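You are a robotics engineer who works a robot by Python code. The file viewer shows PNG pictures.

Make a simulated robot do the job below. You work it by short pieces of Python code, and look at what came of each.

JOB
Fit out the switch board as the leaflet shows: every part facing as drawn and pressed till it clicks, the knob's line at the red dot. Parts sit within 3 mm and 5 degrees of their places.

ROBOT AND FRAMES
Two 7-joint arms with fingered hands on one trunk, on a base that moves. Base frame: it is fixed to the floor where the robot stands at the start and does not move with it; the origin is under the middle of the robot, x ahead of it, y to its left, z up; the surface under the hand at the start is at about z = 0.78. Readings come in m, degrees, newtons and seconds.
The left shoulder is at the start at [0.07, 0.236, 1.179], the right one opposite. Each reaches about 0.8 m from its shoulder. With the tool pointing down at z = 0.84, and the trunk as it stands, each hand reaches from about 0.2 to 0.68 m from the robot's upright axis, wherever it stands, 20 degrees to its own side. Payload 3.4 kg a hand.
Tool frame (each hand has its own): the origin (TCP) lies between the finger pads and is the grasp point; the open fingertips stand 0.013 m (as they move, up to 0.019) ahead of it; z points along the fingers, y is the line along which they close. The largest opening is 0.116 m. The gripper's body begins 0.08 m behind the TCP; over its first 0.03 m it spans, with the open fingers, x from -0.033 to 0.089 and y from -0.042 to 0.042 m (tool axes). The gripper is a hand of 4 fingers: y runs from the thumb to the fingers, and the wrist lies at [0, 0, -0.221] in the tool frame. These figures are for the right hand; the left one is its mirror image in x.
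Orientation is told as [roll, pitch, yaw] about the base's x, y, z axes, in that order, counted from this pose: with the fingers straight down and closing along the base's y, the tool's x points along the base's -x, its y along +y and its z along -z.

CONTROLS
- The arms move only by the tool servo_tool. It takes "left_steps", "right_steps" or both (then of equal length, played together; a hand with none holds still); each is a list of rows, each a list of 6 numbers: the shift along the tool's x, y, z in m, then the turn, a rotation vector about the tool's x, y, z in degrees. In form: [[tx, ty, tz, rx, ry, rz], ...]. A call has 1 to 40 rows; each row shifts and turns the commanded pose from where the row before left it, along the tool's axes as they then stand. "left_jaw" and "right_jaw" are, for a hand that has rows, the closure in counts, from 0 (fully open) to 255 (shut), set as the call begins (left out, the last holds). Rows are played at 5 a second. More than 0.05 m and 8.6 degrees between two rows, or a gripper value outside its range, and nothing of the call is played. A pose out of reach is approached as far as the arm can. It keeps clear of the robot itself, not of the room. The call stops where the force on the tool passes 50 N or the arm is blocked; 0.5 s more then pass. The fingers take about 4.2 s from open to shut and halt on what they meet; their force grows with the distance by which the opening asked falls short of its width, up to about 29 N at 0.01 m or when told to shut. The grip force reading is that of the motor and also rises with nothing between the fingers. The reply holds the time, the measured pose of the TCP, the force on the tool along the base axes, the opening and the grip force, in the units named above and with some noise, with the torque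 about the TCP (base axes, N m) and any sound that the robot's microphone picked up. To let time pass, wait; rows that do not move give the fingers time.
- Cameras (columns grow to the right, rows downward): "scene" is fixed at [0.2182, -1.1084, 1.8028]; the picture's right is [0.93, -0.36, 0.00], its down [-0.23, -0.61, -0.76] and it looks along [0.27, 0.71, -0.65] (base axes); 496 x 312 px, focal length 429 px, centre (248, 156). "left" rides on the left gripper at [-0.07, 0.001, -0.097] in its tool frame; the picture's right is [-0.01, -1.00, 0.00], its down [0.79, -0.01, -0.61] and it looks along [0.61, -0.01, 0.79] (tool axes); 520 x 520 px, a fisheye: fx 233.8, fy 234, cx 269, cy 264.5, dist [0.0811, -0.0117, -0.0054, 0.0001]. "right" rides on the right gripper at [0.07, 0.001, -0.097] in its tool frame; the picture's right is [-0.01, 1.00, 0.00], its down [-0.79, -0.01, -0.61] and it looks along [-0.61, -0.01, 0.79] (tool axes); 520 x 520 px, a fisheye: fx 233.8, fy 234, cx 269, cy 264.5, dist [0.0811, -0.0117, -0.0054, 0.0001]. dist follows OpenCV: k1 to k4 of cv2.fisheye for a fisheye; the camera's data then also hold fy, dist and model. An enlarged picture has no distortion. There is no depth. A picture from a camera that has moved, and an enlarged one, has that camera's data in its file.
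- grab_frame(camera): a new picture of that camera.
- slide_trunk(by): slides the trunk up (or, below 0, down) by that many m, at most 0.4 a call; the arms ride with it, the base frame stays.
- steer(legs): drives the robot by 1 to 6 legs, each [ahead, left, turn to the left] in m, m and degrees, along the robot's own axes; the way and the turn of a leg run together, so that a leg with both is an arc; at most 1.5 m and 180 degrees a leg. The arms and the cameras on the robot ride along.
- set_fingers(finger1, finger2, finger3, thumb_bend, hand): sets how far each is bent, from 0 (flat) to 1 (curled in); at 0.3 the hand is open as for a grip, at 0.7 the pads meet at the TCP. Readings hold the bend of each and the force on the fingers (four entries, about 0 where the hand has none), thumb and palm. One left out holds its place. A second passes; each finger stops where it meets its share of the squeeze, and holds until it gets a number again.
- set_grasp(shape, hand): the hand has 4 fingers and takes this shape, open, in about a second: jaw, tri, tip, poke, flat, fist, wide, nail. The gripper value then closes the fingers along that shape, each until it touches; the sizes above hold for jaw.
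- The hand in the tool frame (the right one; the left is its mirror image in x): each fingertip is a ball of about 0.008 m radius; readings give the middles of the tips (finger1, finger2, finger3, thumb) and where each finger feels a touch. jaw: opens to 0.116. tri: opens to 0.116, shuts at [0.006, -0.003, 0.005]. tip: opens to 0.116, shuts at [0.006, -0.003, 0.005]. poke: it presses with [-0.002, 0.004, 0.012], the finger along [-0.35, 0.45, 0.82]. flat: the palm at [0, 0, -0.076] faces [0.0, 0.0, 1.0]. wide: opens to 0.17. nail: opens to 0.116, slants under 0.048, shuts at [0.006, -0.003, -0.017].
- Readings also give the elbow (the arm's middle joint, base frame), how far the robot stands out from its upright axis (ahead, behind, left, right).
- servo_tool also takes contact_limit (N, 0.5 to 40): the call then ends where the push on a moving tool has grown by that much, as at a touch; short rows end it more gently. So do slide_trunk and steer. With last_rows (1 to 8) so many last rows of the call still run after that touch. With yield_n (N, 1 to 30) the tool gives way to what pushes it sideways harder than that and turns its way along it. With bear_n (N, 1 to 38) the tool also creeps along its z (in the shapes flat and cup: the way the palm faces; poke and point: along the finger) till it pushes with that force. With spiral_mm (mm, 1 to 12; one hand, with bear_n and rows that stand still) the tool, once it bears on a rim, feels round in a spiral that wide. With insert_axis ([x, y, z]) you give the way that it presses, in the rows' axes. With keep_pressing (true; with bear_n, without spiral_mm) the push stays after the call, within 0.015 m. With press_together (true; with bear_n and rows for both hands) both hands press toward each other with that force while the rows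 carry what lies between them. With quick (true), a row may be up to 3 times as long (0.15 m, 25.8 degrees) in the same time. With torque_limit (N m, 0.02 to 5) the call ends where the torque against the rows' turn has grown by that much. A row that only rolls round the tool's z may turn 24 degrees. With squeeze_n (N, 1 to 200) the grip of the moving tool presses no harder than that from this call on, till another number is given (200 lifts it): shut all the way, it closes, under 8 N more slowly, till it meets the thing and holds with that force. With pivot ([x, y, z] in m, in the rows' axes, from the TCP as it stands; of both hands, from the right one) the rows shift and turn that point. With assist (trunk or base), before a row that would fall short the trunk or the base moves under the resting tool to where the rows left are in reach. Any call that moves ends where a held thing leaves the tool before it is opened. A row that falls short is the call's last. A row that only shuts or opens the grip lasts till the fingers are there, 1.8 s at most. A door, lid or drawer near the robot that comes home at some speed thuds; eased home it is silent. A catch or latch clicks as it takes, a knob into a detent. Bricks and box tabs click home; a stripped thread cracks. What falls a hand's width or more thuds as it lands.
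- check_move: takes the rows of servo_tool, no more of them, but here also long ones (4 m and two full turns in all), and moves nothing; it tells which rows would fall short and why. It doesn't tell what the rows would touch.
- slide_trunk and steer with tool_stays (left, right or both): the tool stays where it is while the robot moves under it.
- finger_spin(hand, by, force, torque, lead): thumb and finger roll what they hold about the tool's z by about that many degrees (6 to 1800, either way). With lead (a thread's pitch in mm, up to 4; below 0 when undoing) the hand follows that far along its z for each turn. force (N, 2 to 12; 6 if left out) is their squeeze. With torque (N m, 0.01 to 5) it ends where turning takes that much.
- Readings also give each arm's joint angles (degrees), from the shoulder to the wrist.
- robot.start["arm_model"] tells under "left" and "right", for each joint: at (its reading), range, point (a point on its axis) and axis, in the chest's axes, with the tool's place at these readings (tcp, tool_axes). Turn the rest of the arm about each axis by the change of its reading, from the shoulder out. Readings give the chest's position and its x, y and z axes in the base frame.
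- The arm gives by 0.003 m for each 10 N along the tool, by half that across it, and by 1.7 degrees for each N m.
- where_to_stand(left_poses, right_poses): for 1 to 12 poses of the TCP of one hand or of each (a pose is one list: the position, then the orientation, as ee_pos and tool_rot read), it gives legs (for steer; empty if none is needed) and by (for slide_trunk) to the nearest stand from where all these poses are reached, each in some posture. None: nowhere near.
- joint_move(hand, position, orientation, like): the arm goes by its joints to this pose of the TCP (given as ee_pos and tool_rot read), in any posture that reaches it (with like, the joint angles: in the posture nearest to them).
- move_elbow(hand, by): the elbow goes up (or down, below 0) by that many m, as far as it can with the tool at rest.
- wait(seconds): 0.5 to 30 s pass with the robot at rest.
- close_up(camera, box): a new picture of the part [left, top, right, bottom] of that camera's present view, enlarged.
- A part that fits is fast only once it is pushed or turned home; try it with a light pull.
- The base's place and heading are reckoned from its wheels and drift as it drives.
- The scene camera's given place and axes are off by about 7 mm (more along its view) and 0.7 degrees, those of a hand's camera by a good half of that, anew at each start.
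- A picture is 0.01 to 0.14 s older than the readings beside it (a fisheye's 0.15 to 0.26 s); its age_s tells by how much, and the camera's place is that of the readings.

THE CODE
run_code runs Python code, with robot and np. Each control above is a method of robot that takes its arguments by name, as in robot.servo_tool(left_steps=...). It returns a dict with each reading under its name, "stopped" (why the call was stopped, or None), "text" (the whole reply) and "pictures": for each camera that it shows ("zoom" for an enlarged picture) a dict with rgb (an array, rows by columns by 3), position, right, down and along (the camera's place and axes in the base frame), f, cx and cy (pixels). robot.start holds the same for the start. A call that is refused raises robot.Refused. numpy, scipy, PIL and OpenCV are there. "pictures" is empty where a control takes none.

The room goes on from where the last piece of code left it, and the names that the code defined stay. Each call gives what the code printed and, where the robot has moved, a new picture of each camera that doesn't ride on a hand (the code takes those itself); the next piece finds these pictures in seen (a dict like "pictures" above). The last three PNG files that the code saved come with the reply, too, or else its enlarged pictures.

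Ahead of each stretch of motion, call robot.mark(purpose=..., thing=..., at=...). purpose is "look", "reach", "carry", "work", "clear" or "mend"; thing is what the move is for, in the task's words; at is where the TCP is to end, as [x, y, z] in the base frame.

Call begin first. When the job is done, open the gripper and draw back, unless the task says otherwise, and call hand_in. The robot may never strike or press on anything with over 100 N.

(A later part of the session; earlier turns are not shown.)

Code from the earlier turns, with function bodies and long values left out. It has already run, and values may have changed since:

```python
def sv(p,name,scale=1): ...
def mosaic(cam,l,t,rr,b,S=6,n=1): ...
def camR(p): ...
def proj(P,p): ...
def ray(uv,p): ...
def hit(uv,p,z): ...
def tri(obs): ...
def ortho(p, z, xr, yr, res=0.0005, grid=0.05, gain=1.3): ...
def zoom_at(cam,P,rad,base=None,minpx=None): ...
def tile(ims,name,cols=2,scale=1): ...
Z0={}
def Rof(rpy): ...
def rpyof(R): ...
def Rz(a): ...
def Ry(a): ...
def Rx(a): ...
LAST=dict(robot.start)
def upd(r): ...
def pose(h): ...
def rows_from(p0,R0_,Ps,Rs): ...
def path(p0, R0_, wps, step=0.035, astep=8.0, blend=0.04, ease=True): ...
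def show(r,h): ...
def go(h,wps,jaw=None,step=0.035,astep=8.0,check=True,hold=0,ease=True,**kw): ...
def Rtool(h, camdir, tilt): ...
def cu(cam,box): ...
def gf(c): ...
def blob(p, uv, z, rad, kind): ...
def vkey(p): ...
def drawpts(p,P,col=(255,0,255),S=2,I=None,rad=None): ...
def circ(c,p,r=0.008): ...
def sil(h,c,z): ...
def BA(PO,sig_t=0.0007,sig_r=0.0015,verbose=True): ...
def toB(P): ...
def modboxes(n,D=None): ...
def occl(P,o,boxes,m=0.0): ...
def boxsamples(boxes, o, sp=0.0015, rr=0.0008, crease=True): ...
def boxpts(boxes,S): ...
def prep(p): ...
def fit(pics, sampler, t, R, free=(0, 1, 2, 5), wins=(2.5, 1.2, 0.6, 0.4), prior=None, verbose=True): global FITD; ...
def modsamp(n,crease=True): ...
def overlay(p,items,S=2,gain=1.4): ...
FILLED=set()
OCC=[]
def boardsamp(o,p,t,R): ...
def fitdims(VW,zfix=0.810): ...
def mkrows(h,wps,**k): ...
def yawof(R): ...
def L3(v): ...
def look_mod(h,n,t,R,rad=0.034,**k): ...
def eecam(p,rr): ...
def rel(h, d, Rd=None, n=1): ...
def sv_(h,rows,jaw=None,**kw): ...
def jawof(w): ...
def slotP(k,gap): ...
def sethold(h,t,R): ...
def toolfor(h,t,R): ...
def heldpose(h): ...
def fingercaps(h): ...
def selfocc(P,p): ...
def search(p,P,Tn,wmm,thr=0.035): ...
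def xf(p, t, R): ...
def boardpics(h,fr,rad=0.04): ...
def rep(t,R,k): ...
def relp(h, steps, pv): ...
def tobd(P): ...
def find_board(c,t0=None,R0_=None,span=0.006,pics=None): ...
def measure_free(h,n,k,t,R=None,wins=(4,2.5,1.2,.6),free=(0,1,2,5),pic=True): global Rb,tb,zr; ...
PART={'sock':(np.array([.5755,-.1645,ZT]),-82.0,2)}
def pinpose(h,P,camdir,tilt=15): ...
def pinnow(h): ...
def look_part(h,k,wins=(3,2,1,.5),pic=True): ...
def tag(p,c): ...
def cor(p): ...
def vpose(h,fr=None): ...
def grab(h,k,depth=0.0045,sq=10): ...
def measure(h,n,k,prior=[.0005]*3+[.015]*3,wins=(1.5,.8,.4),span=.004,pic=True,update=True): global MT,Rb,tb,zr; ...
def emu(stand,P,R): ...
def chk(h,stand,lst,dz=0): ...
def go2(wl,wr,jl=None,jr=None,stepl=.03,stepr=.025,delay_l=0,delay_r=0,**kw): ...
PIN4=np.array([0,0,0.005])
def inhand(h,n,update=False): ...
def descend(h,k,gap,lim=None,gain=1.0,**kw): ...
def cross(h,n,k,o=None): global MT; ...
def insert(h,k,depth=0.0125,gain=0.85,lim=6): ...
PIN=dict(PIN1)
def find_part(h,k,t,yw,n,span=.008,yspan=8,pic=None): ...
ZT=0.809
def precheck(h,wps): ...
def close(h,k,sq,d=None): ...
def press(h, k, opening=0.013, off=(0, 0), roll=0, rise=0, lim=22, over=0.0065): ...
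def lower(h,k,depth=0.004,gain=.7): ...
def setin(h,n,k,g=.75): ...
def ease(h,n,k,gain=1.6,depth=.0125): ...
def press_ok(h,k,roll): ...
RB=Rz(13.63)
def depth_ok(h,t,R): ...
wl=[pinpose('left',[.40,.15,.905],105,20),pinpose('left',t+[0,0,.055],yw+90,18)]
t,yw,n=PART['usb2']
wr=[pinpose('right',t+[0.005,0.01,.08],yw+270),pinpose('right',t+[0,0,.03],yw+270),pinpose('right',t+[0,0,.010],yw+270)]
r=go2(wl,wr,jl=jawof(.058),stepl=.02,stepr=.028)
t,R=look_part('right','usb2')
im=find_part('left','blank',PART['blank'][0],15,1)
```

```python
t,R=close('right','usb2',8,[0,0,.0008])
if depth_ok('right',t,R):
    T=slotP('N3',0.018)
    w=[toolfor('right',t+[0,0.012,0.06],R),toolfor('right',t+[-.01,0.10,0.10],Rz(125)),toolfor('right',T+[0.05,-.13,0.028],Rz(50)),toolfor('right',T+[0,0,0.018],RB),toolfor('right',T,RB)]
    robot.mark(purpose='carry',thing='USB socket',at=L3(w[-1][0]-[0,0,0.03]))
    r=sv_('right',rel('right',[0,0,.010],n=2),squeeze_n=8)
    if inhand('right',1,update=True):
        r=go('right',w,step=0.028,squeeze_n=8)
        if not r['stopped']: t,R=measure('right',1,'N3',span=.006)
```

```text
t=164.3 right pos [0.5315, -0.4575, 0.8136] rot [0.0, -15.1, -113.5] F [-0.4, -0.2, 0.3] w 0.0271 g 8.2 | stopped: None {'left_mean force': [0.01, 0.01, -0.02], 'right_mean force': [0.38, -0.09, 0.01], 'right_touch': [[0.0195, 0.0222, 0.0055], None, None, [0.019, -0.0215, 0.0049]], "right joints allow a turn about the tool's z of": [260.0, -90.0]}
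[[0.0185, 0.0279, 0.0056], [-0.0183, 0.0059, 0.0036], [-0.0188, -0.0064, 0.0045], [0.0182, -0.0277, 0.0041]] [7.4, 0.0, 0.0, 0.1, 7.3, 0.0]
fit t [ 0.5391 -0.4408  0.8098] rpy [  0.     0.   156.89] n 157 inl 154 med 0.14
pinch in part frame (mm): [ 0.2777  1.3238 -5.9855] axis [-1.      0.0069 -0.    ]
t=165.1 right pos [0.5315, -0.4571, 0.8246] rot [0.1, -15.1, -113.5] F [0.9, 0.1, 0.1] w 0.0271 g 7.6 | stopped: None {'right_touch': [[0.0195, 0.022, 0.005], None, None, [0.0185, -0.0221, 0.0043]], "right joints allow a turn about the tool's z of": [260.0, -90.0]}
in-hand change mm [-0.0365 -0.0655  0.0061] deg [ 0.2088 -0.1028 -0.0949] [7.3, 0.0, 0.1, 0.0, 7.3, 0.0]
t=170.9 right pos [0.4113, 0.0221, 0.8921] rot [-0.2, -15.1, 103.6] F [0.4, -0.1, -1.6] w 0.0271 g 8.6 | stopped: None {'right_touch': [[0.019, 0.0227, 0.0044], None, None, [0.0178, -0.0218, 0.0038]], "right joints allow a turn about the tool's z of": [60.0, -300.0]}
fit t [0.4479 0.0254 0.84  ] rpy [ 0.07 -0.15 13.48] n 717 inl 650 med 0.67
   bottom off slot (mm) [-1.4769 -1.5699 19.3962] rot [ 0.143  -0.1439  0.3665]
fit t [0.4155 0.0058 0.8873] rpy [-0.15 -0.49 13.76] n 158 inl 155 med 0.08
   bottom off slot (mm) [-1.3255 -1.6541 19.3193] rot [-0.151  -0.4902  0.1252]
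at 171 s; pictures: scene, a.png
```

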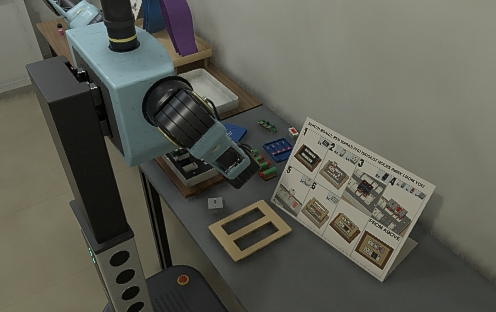

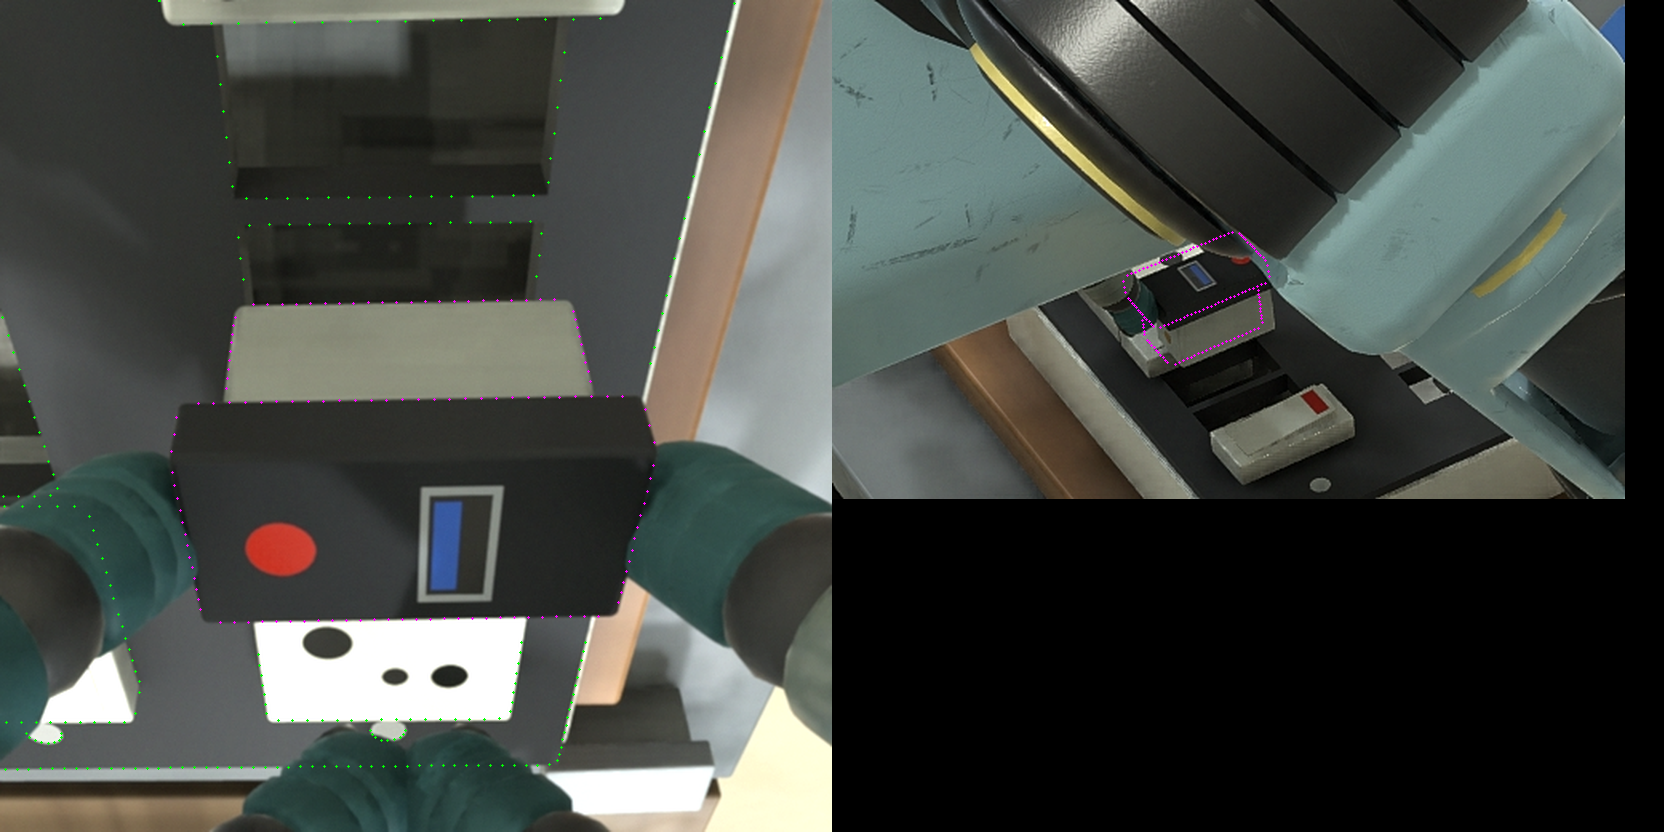

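```python
e=setin('right',1,'N3',g=.75)
```

```text
t=172.2 right pos [0.4123, 0.025, 0.8738] rot [-0.1, -15.1, 103.7] F [-0.9, 0.6, -0.5] w 0.0271 g 7.9 | stopped: None {'right_touch': [[0.0195, 0.0232, 0.005], None, None, [0.0178, -0.022, 0.004]], "right joints allow a turn about the tool's z of": [90.0, -300.0]}
fit t [0.4482 0.0261 0.8385] rpy [ 0.17 -0.12 13.61] n 608 inl 540 med 0.69
   bottom off slot (mm) [-0.1789  0.3916  2.5375] rot [-0.2523 -0.4204  0.1225]
fit t [0.4162 0.0081 0.8705] rpy [-0.15 -0.47 13.78] n 158 inl 157 med 0.05
   bottom off slot (mm) [-0.1558  0.4379  2.5353] rot [-0.1454 -0.4748  0.1445]
t=174.2 right pos [0.4143, 0.0261, 0.8617] rot [-0.2, -15.1, 103.7] F [-0.9, 0.5, -2.8] w 0.0271 g 7.8 | stopped: stopped in row 6 (right hand): the force on the tool changed by as much as was asked; the commanded pose now lies on the row's line, as far along as the tool got {'right_touch': [[0.0187, 0.0224, 0.0045], None, None, [0.0185, -0.0218, 0.0039]], "right joints allow a turn about the tool's z of": [90.0, -300.0], 'stopped in row 6 (right hand)': "the force on the tool changed by as much as was asked; the commanded pose now lies on the row's line, as far along as the tool got"}
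fit t [0.4496 0.0265 0.8399] rpy [ 0.15 -0.13 13.55] n 537 inl 501 med 0.58
   bottom off slot (mm) [  0.6265   0.846  -10.9704] rot [-0.1296 -0.5607  0.1778]
fit t [0.4165 0.0084 0.8572] rpy [-1.32 -0.87 13.57] n 125 inl 119 med 0.15
   bottom off slot (mm) [  0.4839   0.0833 -10.8077] rot [-1.3242 -0.8674 -0.073 ]
at 174 s; pictures: scene, a.png
```

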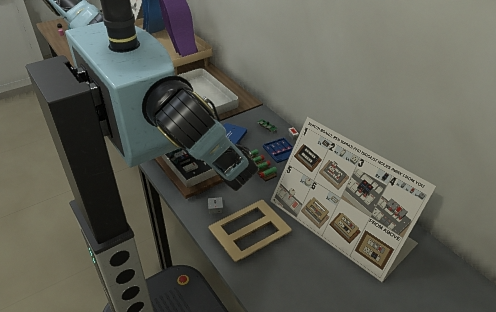

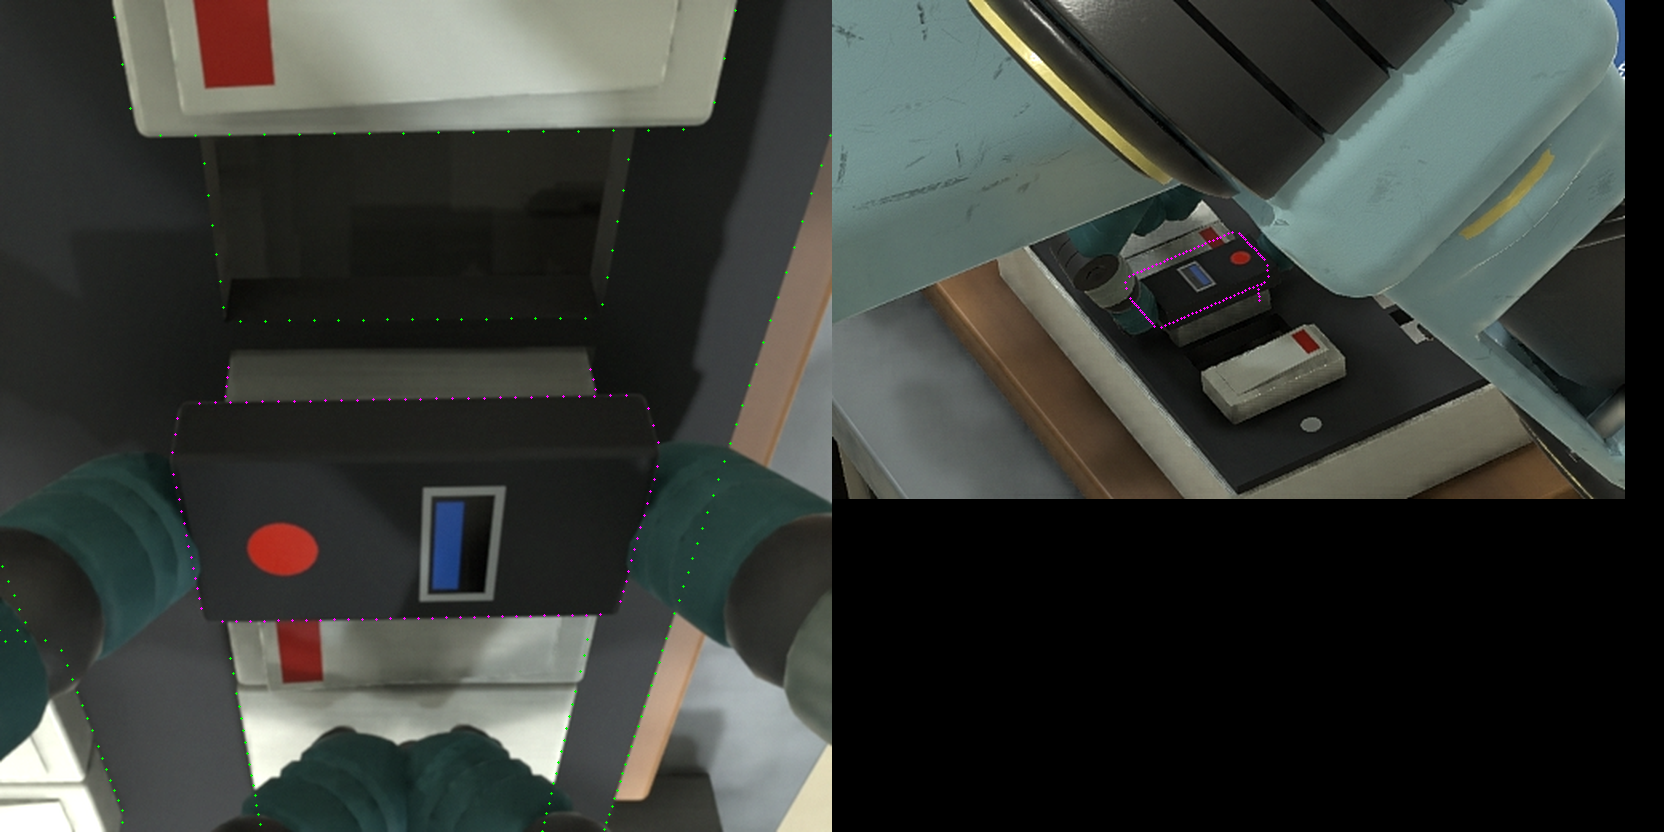

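```python
THING='USB socket'
r=press('right','N3',lim=24)
t,R=measure_free('right',1,'N3',slotP('N3',-.019))
os_=__import__('os');os_.replace('a.png','c.png')
if r.get('heard')=='snap':
    FILLED.add('N3');OCC[:]=[]
    t,yw,n=PART['usb1'];p0,Ra=pose('right')
    w=[(p0+[0,0,.035],Ra),pinpose('right',t+[-.01,-.005,.085],yw+275),pinpose('right',t+[0,0,.05],yw+270),pinpose('right',t+[0,0,.028],yw+270)]
    robot.mark(purpose='reach',thing='USB socket',at=L3(w[-1][0]-[0,0,.032]))
    r=go('right',w,jaw=jawof(.058),step=.028)
    t,R=look_part('right','usb1')
    f=gf('right');ZBT=cor(zoom_at('right',[.63,-.01,.80],.05,cor(f)));tile([f['rgb'],ZBT['rgb']],'b.png',2,1.6)
```

```text
t=176.3 right pos [0.4138, 0.0242, 0.8835] rot [-0.2, -15.1, 103.7] F [0.1, -0.1, 0.8] w 0.0521 g 0.0 | stopped: None {"right joints allow a turn about the tool's z of": [60.0, -300.0]}
t=177.8 right pos [0.4136, 0.0244, 0.8833] rot [-0.2, -15.1, 103.7] F [0.9, 0.3, -0.6] w 0.0131 g 0.0 | stopped: None {'left_mean force': [-0.04, 0.12, 0.17], 'right_mean force': [0.11, 0.08, 0.05], "right joints allow a turn about the tool's z of": [60.0, -300.0]}
[[0.0184, 0.0132, 0.0039], [-0.0194, 0.0126, 0.0036], [-0.0189, -0.013, 0.0035], [0.0188, -0.0136, 0.0039]]
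fit t [0.4489 0.0265 0.8402] rpy [ 0.14 -0.17 13.63] n 445 inl 413 med 0.69
tips over the seated top (mm) [ 0.3111  0.6876 24.4942]
t=179.8 right pos [0.4117, 0.023, 0.8664] rot [-0.5, -14.9, 103.9] F [1.0, 1.1, 16.8] w 0.0136 g 0.0 | stopped: None {'right_touch': [[0.0234, 0.0152, 0.0128], None, None, [0.0228, -0.0161, 0.0145]], "right joints allow a turn about the tool's z of": [90.0, -300.0], 'heard': 'snap'}
[5.2, 0.0, 0.0, 0.0, 11.6, 0.0]
fit t [0.4485 0.0264 0.8395] rpy [ 0.   -0.19 13.61] n 514 inl 476 med 0.56
top above grid (mm), centred fit: 8.5
fit t [0.4165 0.0075 0.8477] rpy [ 0.    0.   13.66] n 48 inl 45 med 0.22
   bottom off slot (mm) [ -0.2528  -0.1365 -20.2967] rot [0.     0.     0.0299]
t=183.2 right pos [0.6151, -0.0004, 0.8399] rot [0.3, -14.5, 17.6] F [0.7, -0.5, 0.5] w 0.0577 g 0.0 | stopped: None {"right joints allow a turn about the tool's z of": [10.0, -360.0]}
fit t [ 0.5982 -0.007   0.8073] rpy [  0.     0.   -71.83] n 179 inl 161 med 0.14
pinch in part frame (mm): [-1.2237  0.9938 23.0464] axis [-0.9999  0.0087  0.0051]
at 183 s; pictures: scene, c.png, a.png, b.png
```

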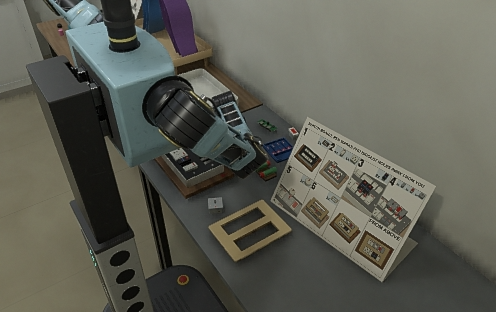

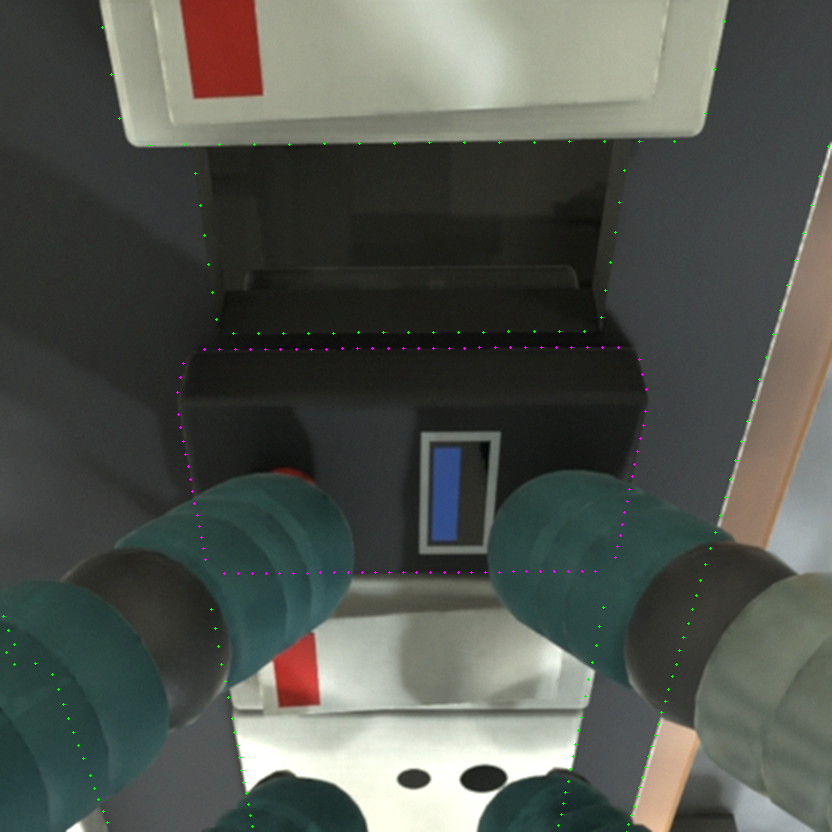

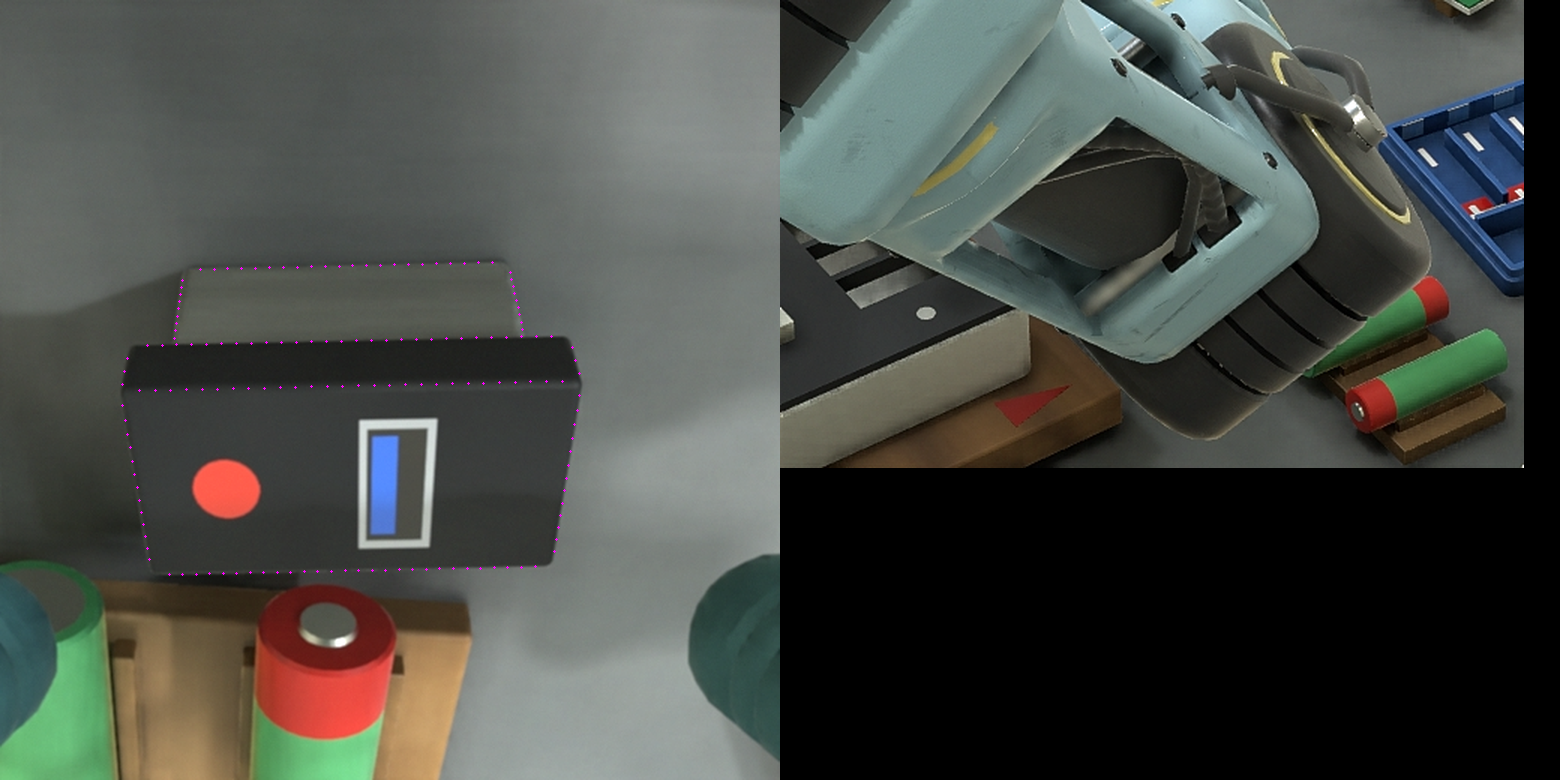

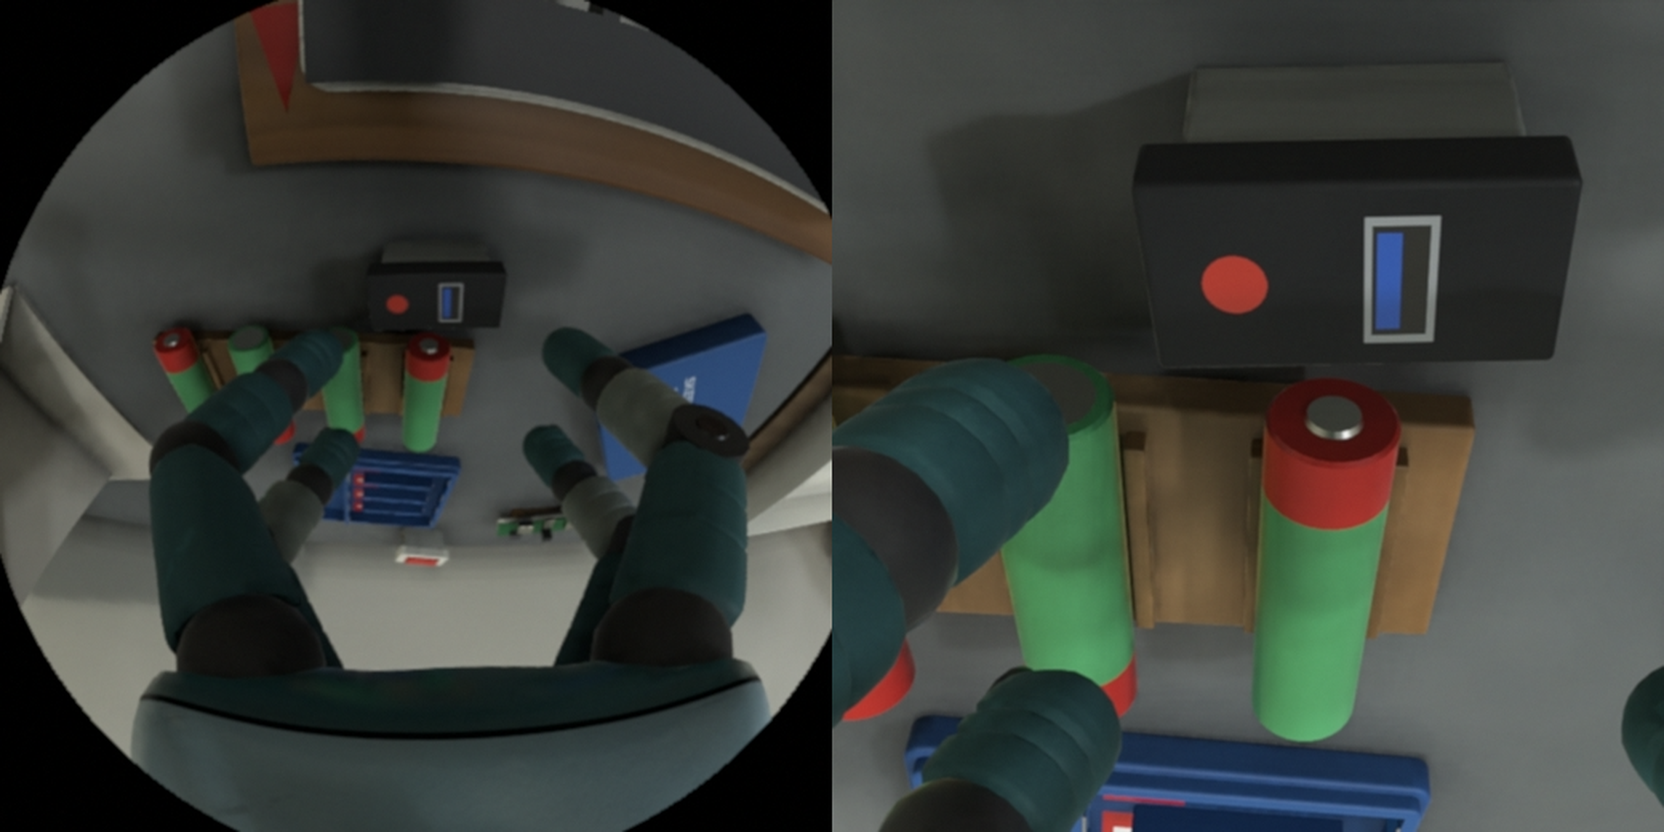

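```python
Pb,er=tri([((243,326),cor(Z0['right','usb1'])),((89,183),cor(Z0['left','usb1'])),((276,154),cor(Z0['scene','usb1']))]);print(Pb,er)
a=hit(np.array([1265-832,440])/1.6,ZBT,Pb[2]-.002);b=hit(np.array([1400-832,440])/1.6,ZBT,Pb[2]-.002);print('diam',np.linalg.norm(a-b))
t,yw,n=PART['usb1']
for tilt in (15,25,28):
    P,R_=pinpose('right',t+[0,0,-.004],yw+270,tilt);print(tilt,'idle tip centre over part top',(P+R_@[-.019,0,.005]-t)[2],'camera',P+R_@[.07,0,-.097]);precheck('right',[(P,R_),pinpose('right',t+[0,0,.1],yw+270,tilt),pinpose('right',slotP('N4',.03),283.6,tilt),pinpose('right',slotP('N4',-.02),283.6,tilt)])
```

```text
[ 0.6305 -0.0053  0.7995] [0.5, 0.2, 0.4]
diam 0.018109399105874037
15 idle tip centre over part top 0.005835123713895829 camera [ 0.5263 -0.0306  0.8886]
every row is in reach
25 idle tip centre over part top 0.012059493946146582 camera [ 0.5133 -0.0349  0.8741]
every row is in reach
28 idle tip centre over part top 0.01383991938586393 camera [ 0.5099 -0.036   0.8694]
right hand would fall short: row 1 (row 1: joint 5, 7 at its end (1 is at the shoulder); short by 0.004 m and 2.0 degrees; another posture of the arm reaches the last pose; with assist the robot looks for a place from which the rows are in reach)
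at 183 s; pictures: scene
```

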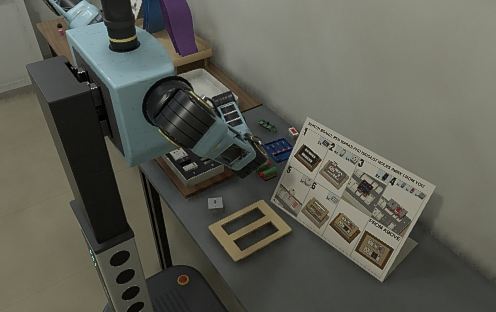

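```python
t,yw,n=PART['usb1'];sh=Rz(yw)@np.array([0,-.001,0])
r=go('right',[pinpose('right',t+sh+[0,0,.007],yw+270.5,25)],step=.012,astep=4)
t,R=look_part('right','usb1',pic=False)
e=lower('right','usb1',0.003,gain=.6);print(LAST['right_finger forces'],LAST['right_joint angles'])
```

```text
t=184.4 right pos [0.6103, -0.0007, 0.8276] rot [0.3, -25.0, 18.6] F [-0.3, 0.5, 0.4] w 0.0577 g 0.1 | stopped: None {"right joints allow a turn about the tool's z of": [0.0, -360.0]}
fit t [ 0.5999 -0.007   0.8088] rpy [  0.     0.   -72.16] n 168 inl 160 med 0.08
pinch in part frame (mm): [-2.674  -3.2615  6.2741] axis [-0.9999 -0.0155  0.0047]
t=185.4 right pos [0.6116, -0.0006, 0.8187] rot [0.1, -25.0, 18.7] F [-0.4, 0.2, -0.8] w 0.0577 g 0.0 | stopped: None {"right joints allow a turn about the tool's z of": [0.0, -360.0]}
fit t [ 0.5977 -0.0048  0.8072] rpy [  0.    0.  -72.1] n 181 inl 167 med 0.43
pinch in part frame (mm): [ 0.4385 -0.5791 -1.0608] axis [-0.9999 -0.0146  0.0016]
[0.0, 0.0, 0.0, 0.0, 0.0, 0.0] [40.3, -1.2, -88.6, 75.6, -164.2, 75.3, 170.6]
at 185 s; pictures: scene, a.png
```

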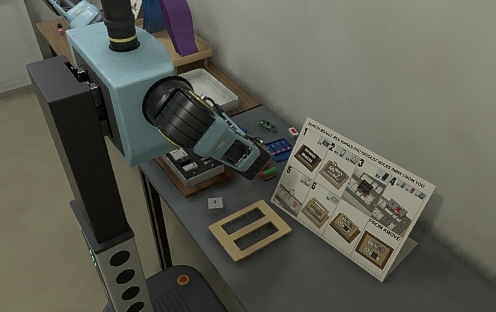

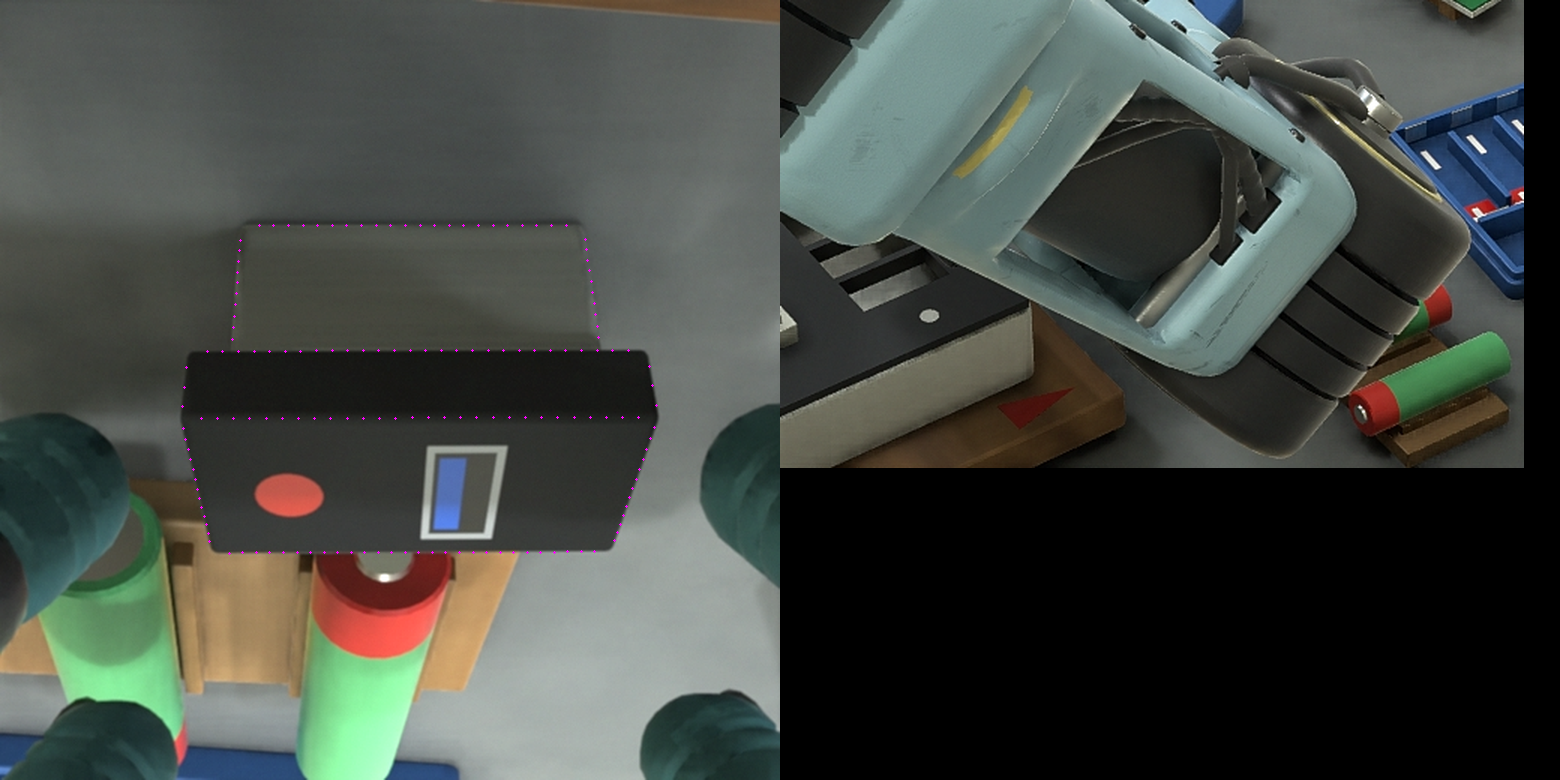

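```python
t,R=close('right','usb1',8,[0,0,-.0015])
if depth_ok('right',t,R):
    T=slotP('N4',0.018)
    w=[toolfor('right',t+[0,0.0,0.06],Rz(-66)),toolfor('right',t+[-.03,-.005,0.10],Rz(-50)),toolfor('right',T+[0,0,0.02],RB),toolfor('right',T,RB)]
    robot.mark(purpose='carry',thing='USB socket',at=L3(w[-1][0]-[0,0,0.03]))
    r=sv_('right',rel('right',[0,0,.010],n=2),squeeze_n=8)
    if inhand('right',1,update=True):
        r=go('right',w,step=0.025,squeeze_n=8)
        if not r['stopped']: t,R=measure('right',1,'N4',span=.006)
```

```text
t=189.7 right pos [0.6121, -0.0021, 0.8183] rot [0.2, -25.0, 18.7] F [0.5, -0.7, 0.8] w 0.0246 g 8.0 | stopped: None {'left_mean force': [-0.01, -0.08, 0.12], 'right_mean force': [0.09, 0.26, 0.79], 'right_touch': [[0.0203, 0.0239, 0.0053], None, None, [0.0183, -0.0213, 0.0041]], "right joints allow a turn about the tool's z of": [0.0, -360.0]}
[[0.0187, 0.0291, 0.0044], [-0.0191, 0.0052, 0.0046], [-0.0189, -0.0077, 0.0056], [0.019, -0.0272, 0.004]] [7.9, 0.1, 0.0, 0.0, 7.5, 0.0]
fit t [ 0.5982 -0.0054  0.8094] rpy [  0.     0.   -71.76] n 149 inl 147 med 0.07
pinch in part frame (mm): [ 1.3502 -0.8606 -3.6527] axis [-1.     -0.0094  0.0032]
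t=190.8 right pos [0.6115, -0.0027, 0.8266] rot [0.1, -25.0, 18.7] F [-0.2, 1.2, 0.4] w 0.0246 g 8.3 | stopped: None {'right_touch': [[0.019, 0.0229, 0.0055], None, None, [0.0175, -0.022, 0.004]], "right joints allow a turn about the tool's z of": [0.0, -360.0]}
in-hand change mm [ 0.2771 -0.4903  0.2046] deg [-0.3893 -0.5514 -0.5654] [7.7, 0.0, 0.0, 0.0, 7.7, 0.0]
t=194.1 right pos [0.4196, -0.0008, 0.8964] rot [0.4, -24.8, 104.3] F [0.7, 0.9, -0.7] w 0.0246 g 7.9 | stopped: None {'right_touch': [[0.0187, 0.023, 0.005], None, None, [0.0181, -0.0214, 0.0043]], "right joints allow a turn about the tool's z of": [100.0, -180.0]}
fit t [0.4491 0.0261 0.838 ] rpy [ 0.15 -0.14 13.53] n 835 inl 774 med 0.41
   bottom off slot (mm) [-0.6547 -0.0203 20.9331] rot [-0.7362 -0.2321 -0.1644]
fit t [ 0.4213 -0.0145  0.8891] rpy [-1.1   0.21 13.98] n 157 inl 153 med 0.13
   bottom off slot (mm) [-0.8534 -0.3915 21.1167] rot [-1.1013  0.2047  0.348 ]
at 194 s; pictures: scene, a.png
```

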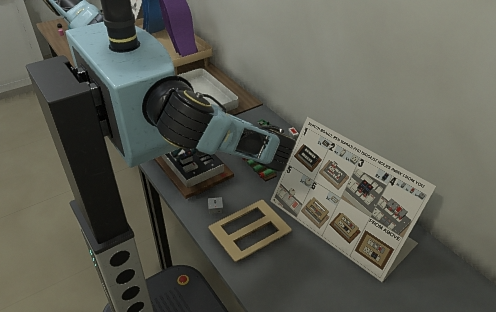

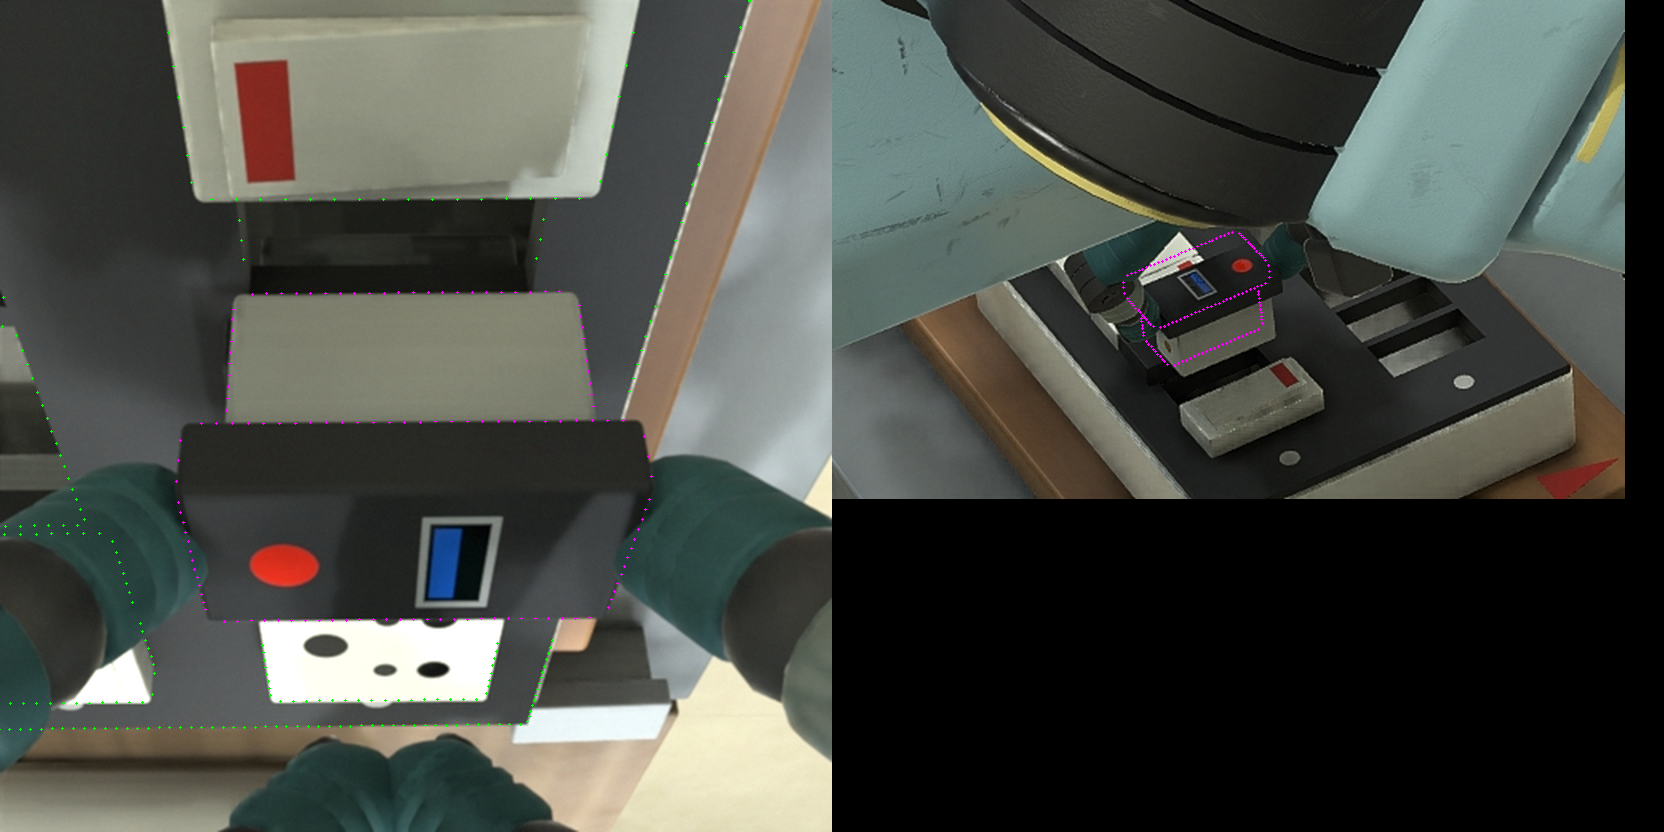

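```python
r=descend('right','N4',0.005,gain=.7,lim=6)
t,R=measure('right',1,'N4',span=.005)
if np.abs(MT[2][:2]).max()<.002:
    r=insert('right','N4',gain=.75)
    t,R=measure('right',1,'N4',span=.005)
```

```text
t=195.4 right pos [0.4207, -0.0006, 0.8793] rot [-0.4, -25.9, 104.0] F [0.6, -0.7, -0.2] w 0.0246 g 7.9 | stopped: None {'right_touch': [[0.0197, 0.0236, 0.005], None, None, [0.0179, -0.0221, 0.0042]], "right joints allow a turn about the tool's z of": [100.0, -180.0]}
fit t [0.449  0.0265 0.8396] rpy [ 0.17 -0.18 13.37] n 793 inl 760 med 0.37
   bottom off slot (mm) [ 0.6109 -0.2928  2.1706] rot [-0.0188 -0.4648 -0.1448]
fit t [ 0.4225 -0.0148  0.8703] rpy [-0.5  -0.42 13.65] n 124 inl 122 med 0.06
   bottom off slot (mm) [ 0.6097 -0.6659  2.2884] rot [-0.5    -0.417   0.0138]
t=197.1 right pos [0.4204, -0.0003, 0.8743] rot [-0.4, -25.9, 104.0] F [0.3, 0.7, -1.1] w 0.0250 g 7.9 | stopped: stopped in row 6 (right hand): the force on the tool changed by as much as was asked; the commanded pose now lies on the row's line, as far along as the tool got {'right_touch': [[0.0193, 0.0233, 0.0044], None, None, [0.0181, -0.0207, 0.0042]], "right joints allow a turn about the tool's z of": [100.0, -340.0], 'stopped in row 6 (right hand)': "the force on the tool changed by as much as was asked; the commanded pose now lies on the row's line, as far along as the tool got"}
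fit t [0.449  0.0268 0.8398] rpy [ 0.15 -0.22 13.36] n 747 inl 703 med 0.3
   bottom off slot (mm) [ 0.3393 -0.6544 -2.9031] rot [-0.4839 -0.3795  0.0302]
fit t [ 0.4223 -0.0149  0.8653] rpy [ 0.82 -0.21 13.78] n 119 inl 117 med 0.05
   bottom off slot (mm) [ 0.2768 -0.064  -2.6533] rot [ 0.8158 -0.2089  0.1533]
at 197 s; pictures: scene, a.png
```

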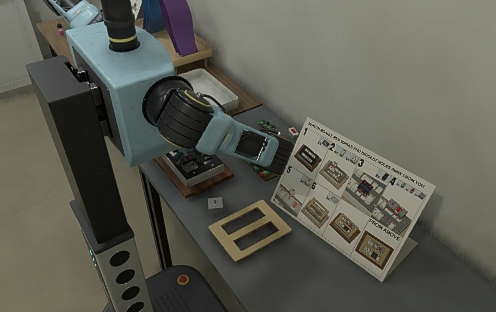

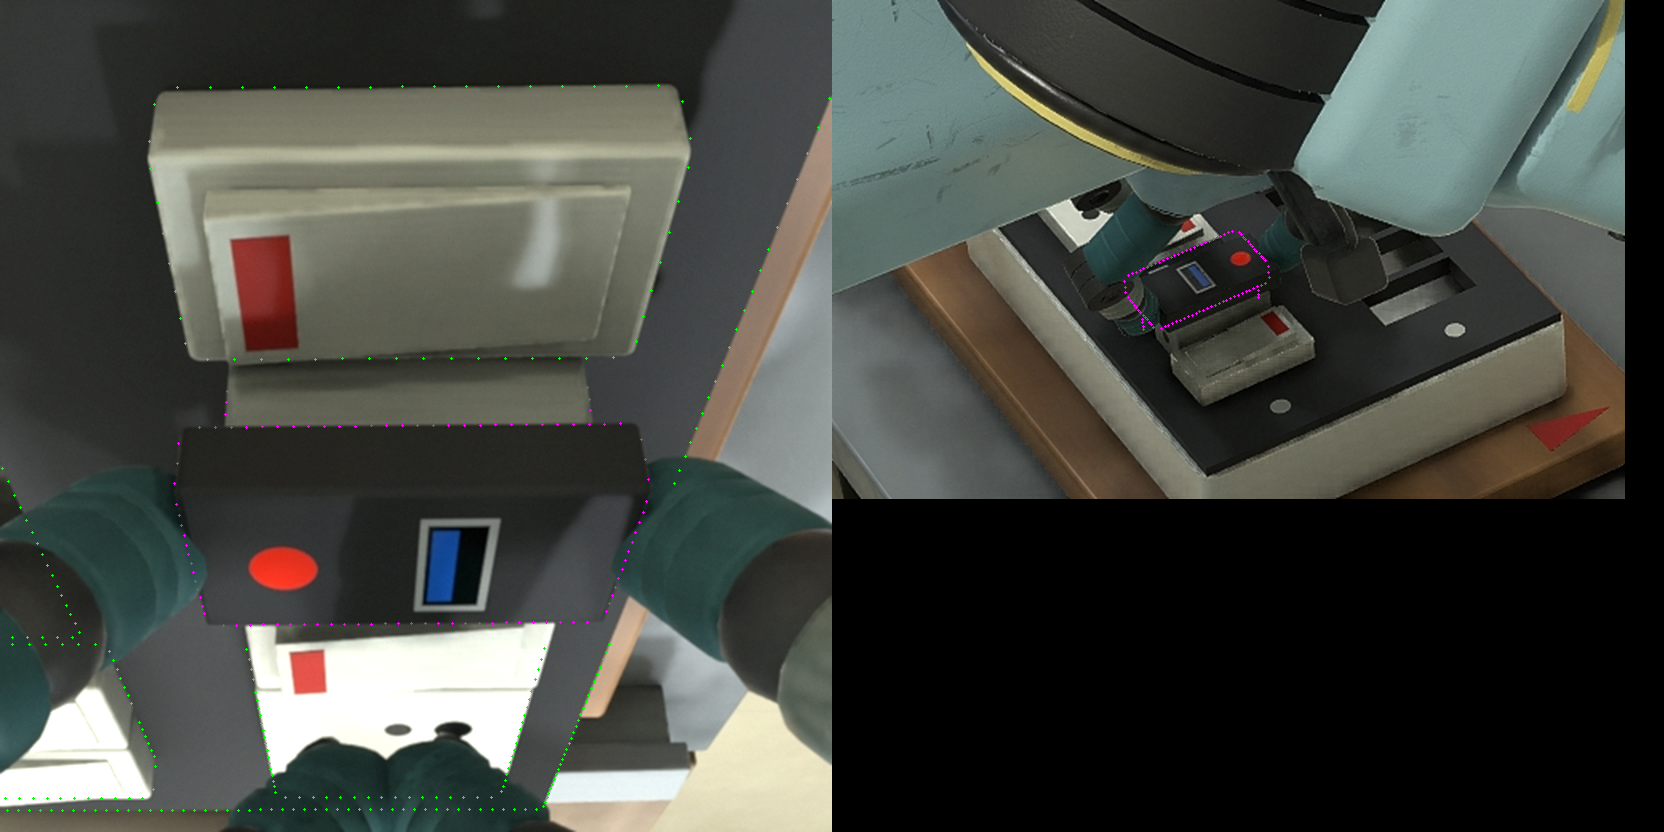

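```python
c=RB@np.array([-.0002,.0004,0])
r=sv_('right',relp('right',[(c+[0,0,-z],[0,0,0]) for z in (.001,.003,.006,.009)],t),contact_limit=7)
t,R=measure('right',1,'N4',span=.005)
if MT[2][2]<-.008:
    r=press('right','N4',off=(0,-.001),lim=24)
    t,R=measure_free('right',1,'N4',slotP('N4',-.019))
```

```text
t=198.3 right pos [0.4205, 0.0, 0.8666] rot [-0.4, -25.8, 104.0] F [-0.3, -0.2, 4.6] w 0.0250 g 7.6 | stopped: None {'right_touch': [[0.0192, 0.0243, 0.0054], None, None, [0.0184, -0.0215, 0.0041]], "right joints allow a turn about the tool's z of": [100.0, -340.0]}
fit t [0.4494 0.0258 0.8384] rpy [ 0.02 -0.21 13.34] n 673 inl 639 med 0.51
   bottom off slot (mm) [ 0.2902  1.2118 -9.0475] rot [ 0.8534 -0.2153  0.173 ]
fit t [ 0.4217 -0.0133  0.8595] rpy [-0.71 -0.25 13.83] n 116 inl 103 med 0.28
   bottom off slot (mm) [ 0.1097  0.9036 -8.5354] rot [-0.708  -0.2541  0.2026]
t=201.0 right pos [0.4188, -0.0039, 0.8841] rot [-0.4, -25.9, 104.0] F [0.7, -0.9, -0.2] w 0.0510 g 0.1 | stopped: None {"right joints allow a turn about the tool's z of": [100.0, -180.0]}
t=202.3 right pos [0.4186, -0.0038, 0.884] rot [-0.4, -25.9, 104.0] F [-0.2, 0.1, -0.7] w 0.0115 g 0.1 | stopped: None {'left_mean force': [-0.12, -0.02, 0.02], 'right_mean force': [-0.05, -0.19, -0.17], "right joints allow a turn about the tool's z of": [100.0, -180.0]}
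[[0.0193, 0.0127, 0.0037], [-0.0191, 0.0134, 0.003], [-0.019, -0.0134, 0.0042], [0.018, -0.0134, 0.0049]]
fit t [0.4485 0.0253 0.8412] rpy [ 0.17 -0.27 13.36] n 614 inl 579 med 0.34
tips over the seated top (mm) [-0.4898 -2.0494 21.2987]
t=204.5 right pos [0.4195, -0.0009, 0.8716] rot [-0.3, -25.7, 104.1] F [0.0, 0.5, 4.0] w 0.0111 g 0.1 | stopped: stopped in row 8 (right hand): the force on the tool changed by as much as was asked; the commanded pose now lies on the row's line, as far along as the tool got {'right_touch': [[0.0237, 0.0161, 0.0135], None, None, [0.0245, -0.0147, 0.0139]], "right joints allow a turn about the tool's z of": [100.0, -340.0], 'heard': 'snap', 'stopped in row 8 (right hand)': "the force on the tool changed by as much as was asked; the commanded pose now lies on the row's line, as far along as the tool got"}
[1.6, 0.1, 0.1, 0.0, 2.5, 0.0]
fit t [0.4479 0.0262 0.8411] rpy [ 0.29 -0.13 13.55] n 595 inl 569 med 0.32
top above grid (mm), centred fit: 9.0
fit t [ 0.422  -0.0133  0.8471] rpy [ 0.    0.   13.41] n 27 inl 24 med 0.3
   bottom off slot (mm) [  0.2782   1.1748 -20.9241] rot [ 0.      0.     -0.2212]
at 204 s; pictures: scene, a.png
```

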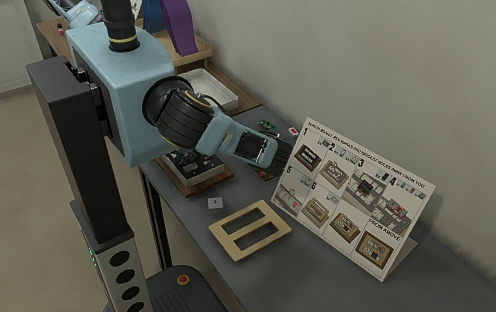

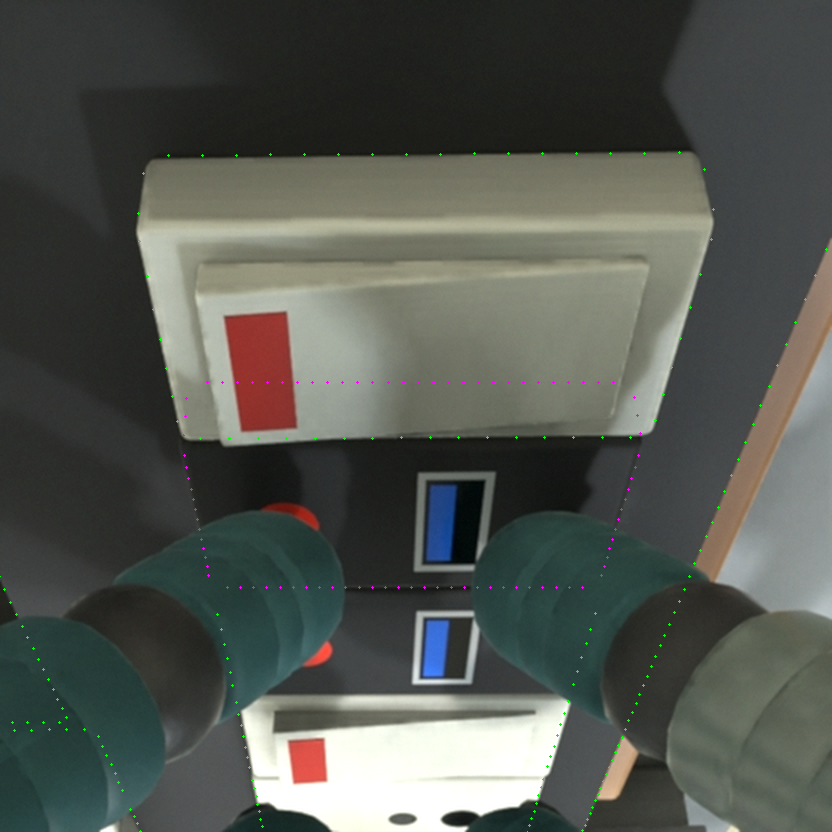

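```python
FILLED.add('N4');OCC[:]=[];tB=np.array([0.4485,0.0265,0.839]);RB=Rz(13.5)
PART['reg']=(np.array([.464,-.189,ZT]),-104.,2)
PIN['right']=PIN4
t,yw,n=PART['reg'];p0,Ra=pose('right')
w=[(p0+[0,0,.03],Ra),pinpose('right',t+[-.01,.03,.085],yw+80,3),pinpose('right',t+[0,0,.05],yw+90,0),pinpose('right',t+[0,0,.014],yw+90,0)]
precheck('right',w+[pinpose('right',t+[0,0,-.005],yw+90,0),pinpose('right',t+[0,0.03,.09],yw+120,0),pinpose('right',slotP('F3',.04),103.5,0),pinpose('right',slotP('F3',-.02),103.5,0)])
robot.mark(purpose='reach',thing='regulator',at=L3(w[-1][0]-[0,0,.018]))
r=go('right',w,jaw=jawof(.058),step=.025);print(r['right_joint angles'])
t,R=look_part('right','reg',wins=(4,3,2,1,.5))
```

```text
every row is in reach
t=207.7 right pos [0.4653, -0.1915, 0.8241] rot [0.0, -0.1, 166.0] F [-0.2, 0.7, -0.9] w 0.0582 g 0.1 | stopped: None {"right joints allow a turn about the tool's z of": [160.0, -240.0]}
[68.9, 20.1, -125.9, 118.5, -131.7, 65.7, 52.0]
fit t [ 0.466  -0.1889  0.8086] rpy [   0.      0.   -104.05] n 190 inl 177 med 0.1
pinch in part frame (mm): [ 2.6724 -0.0189 10.5341] axis [1.     0.0009 0.    ]
at 208 s; pictures: scene, a.png
```

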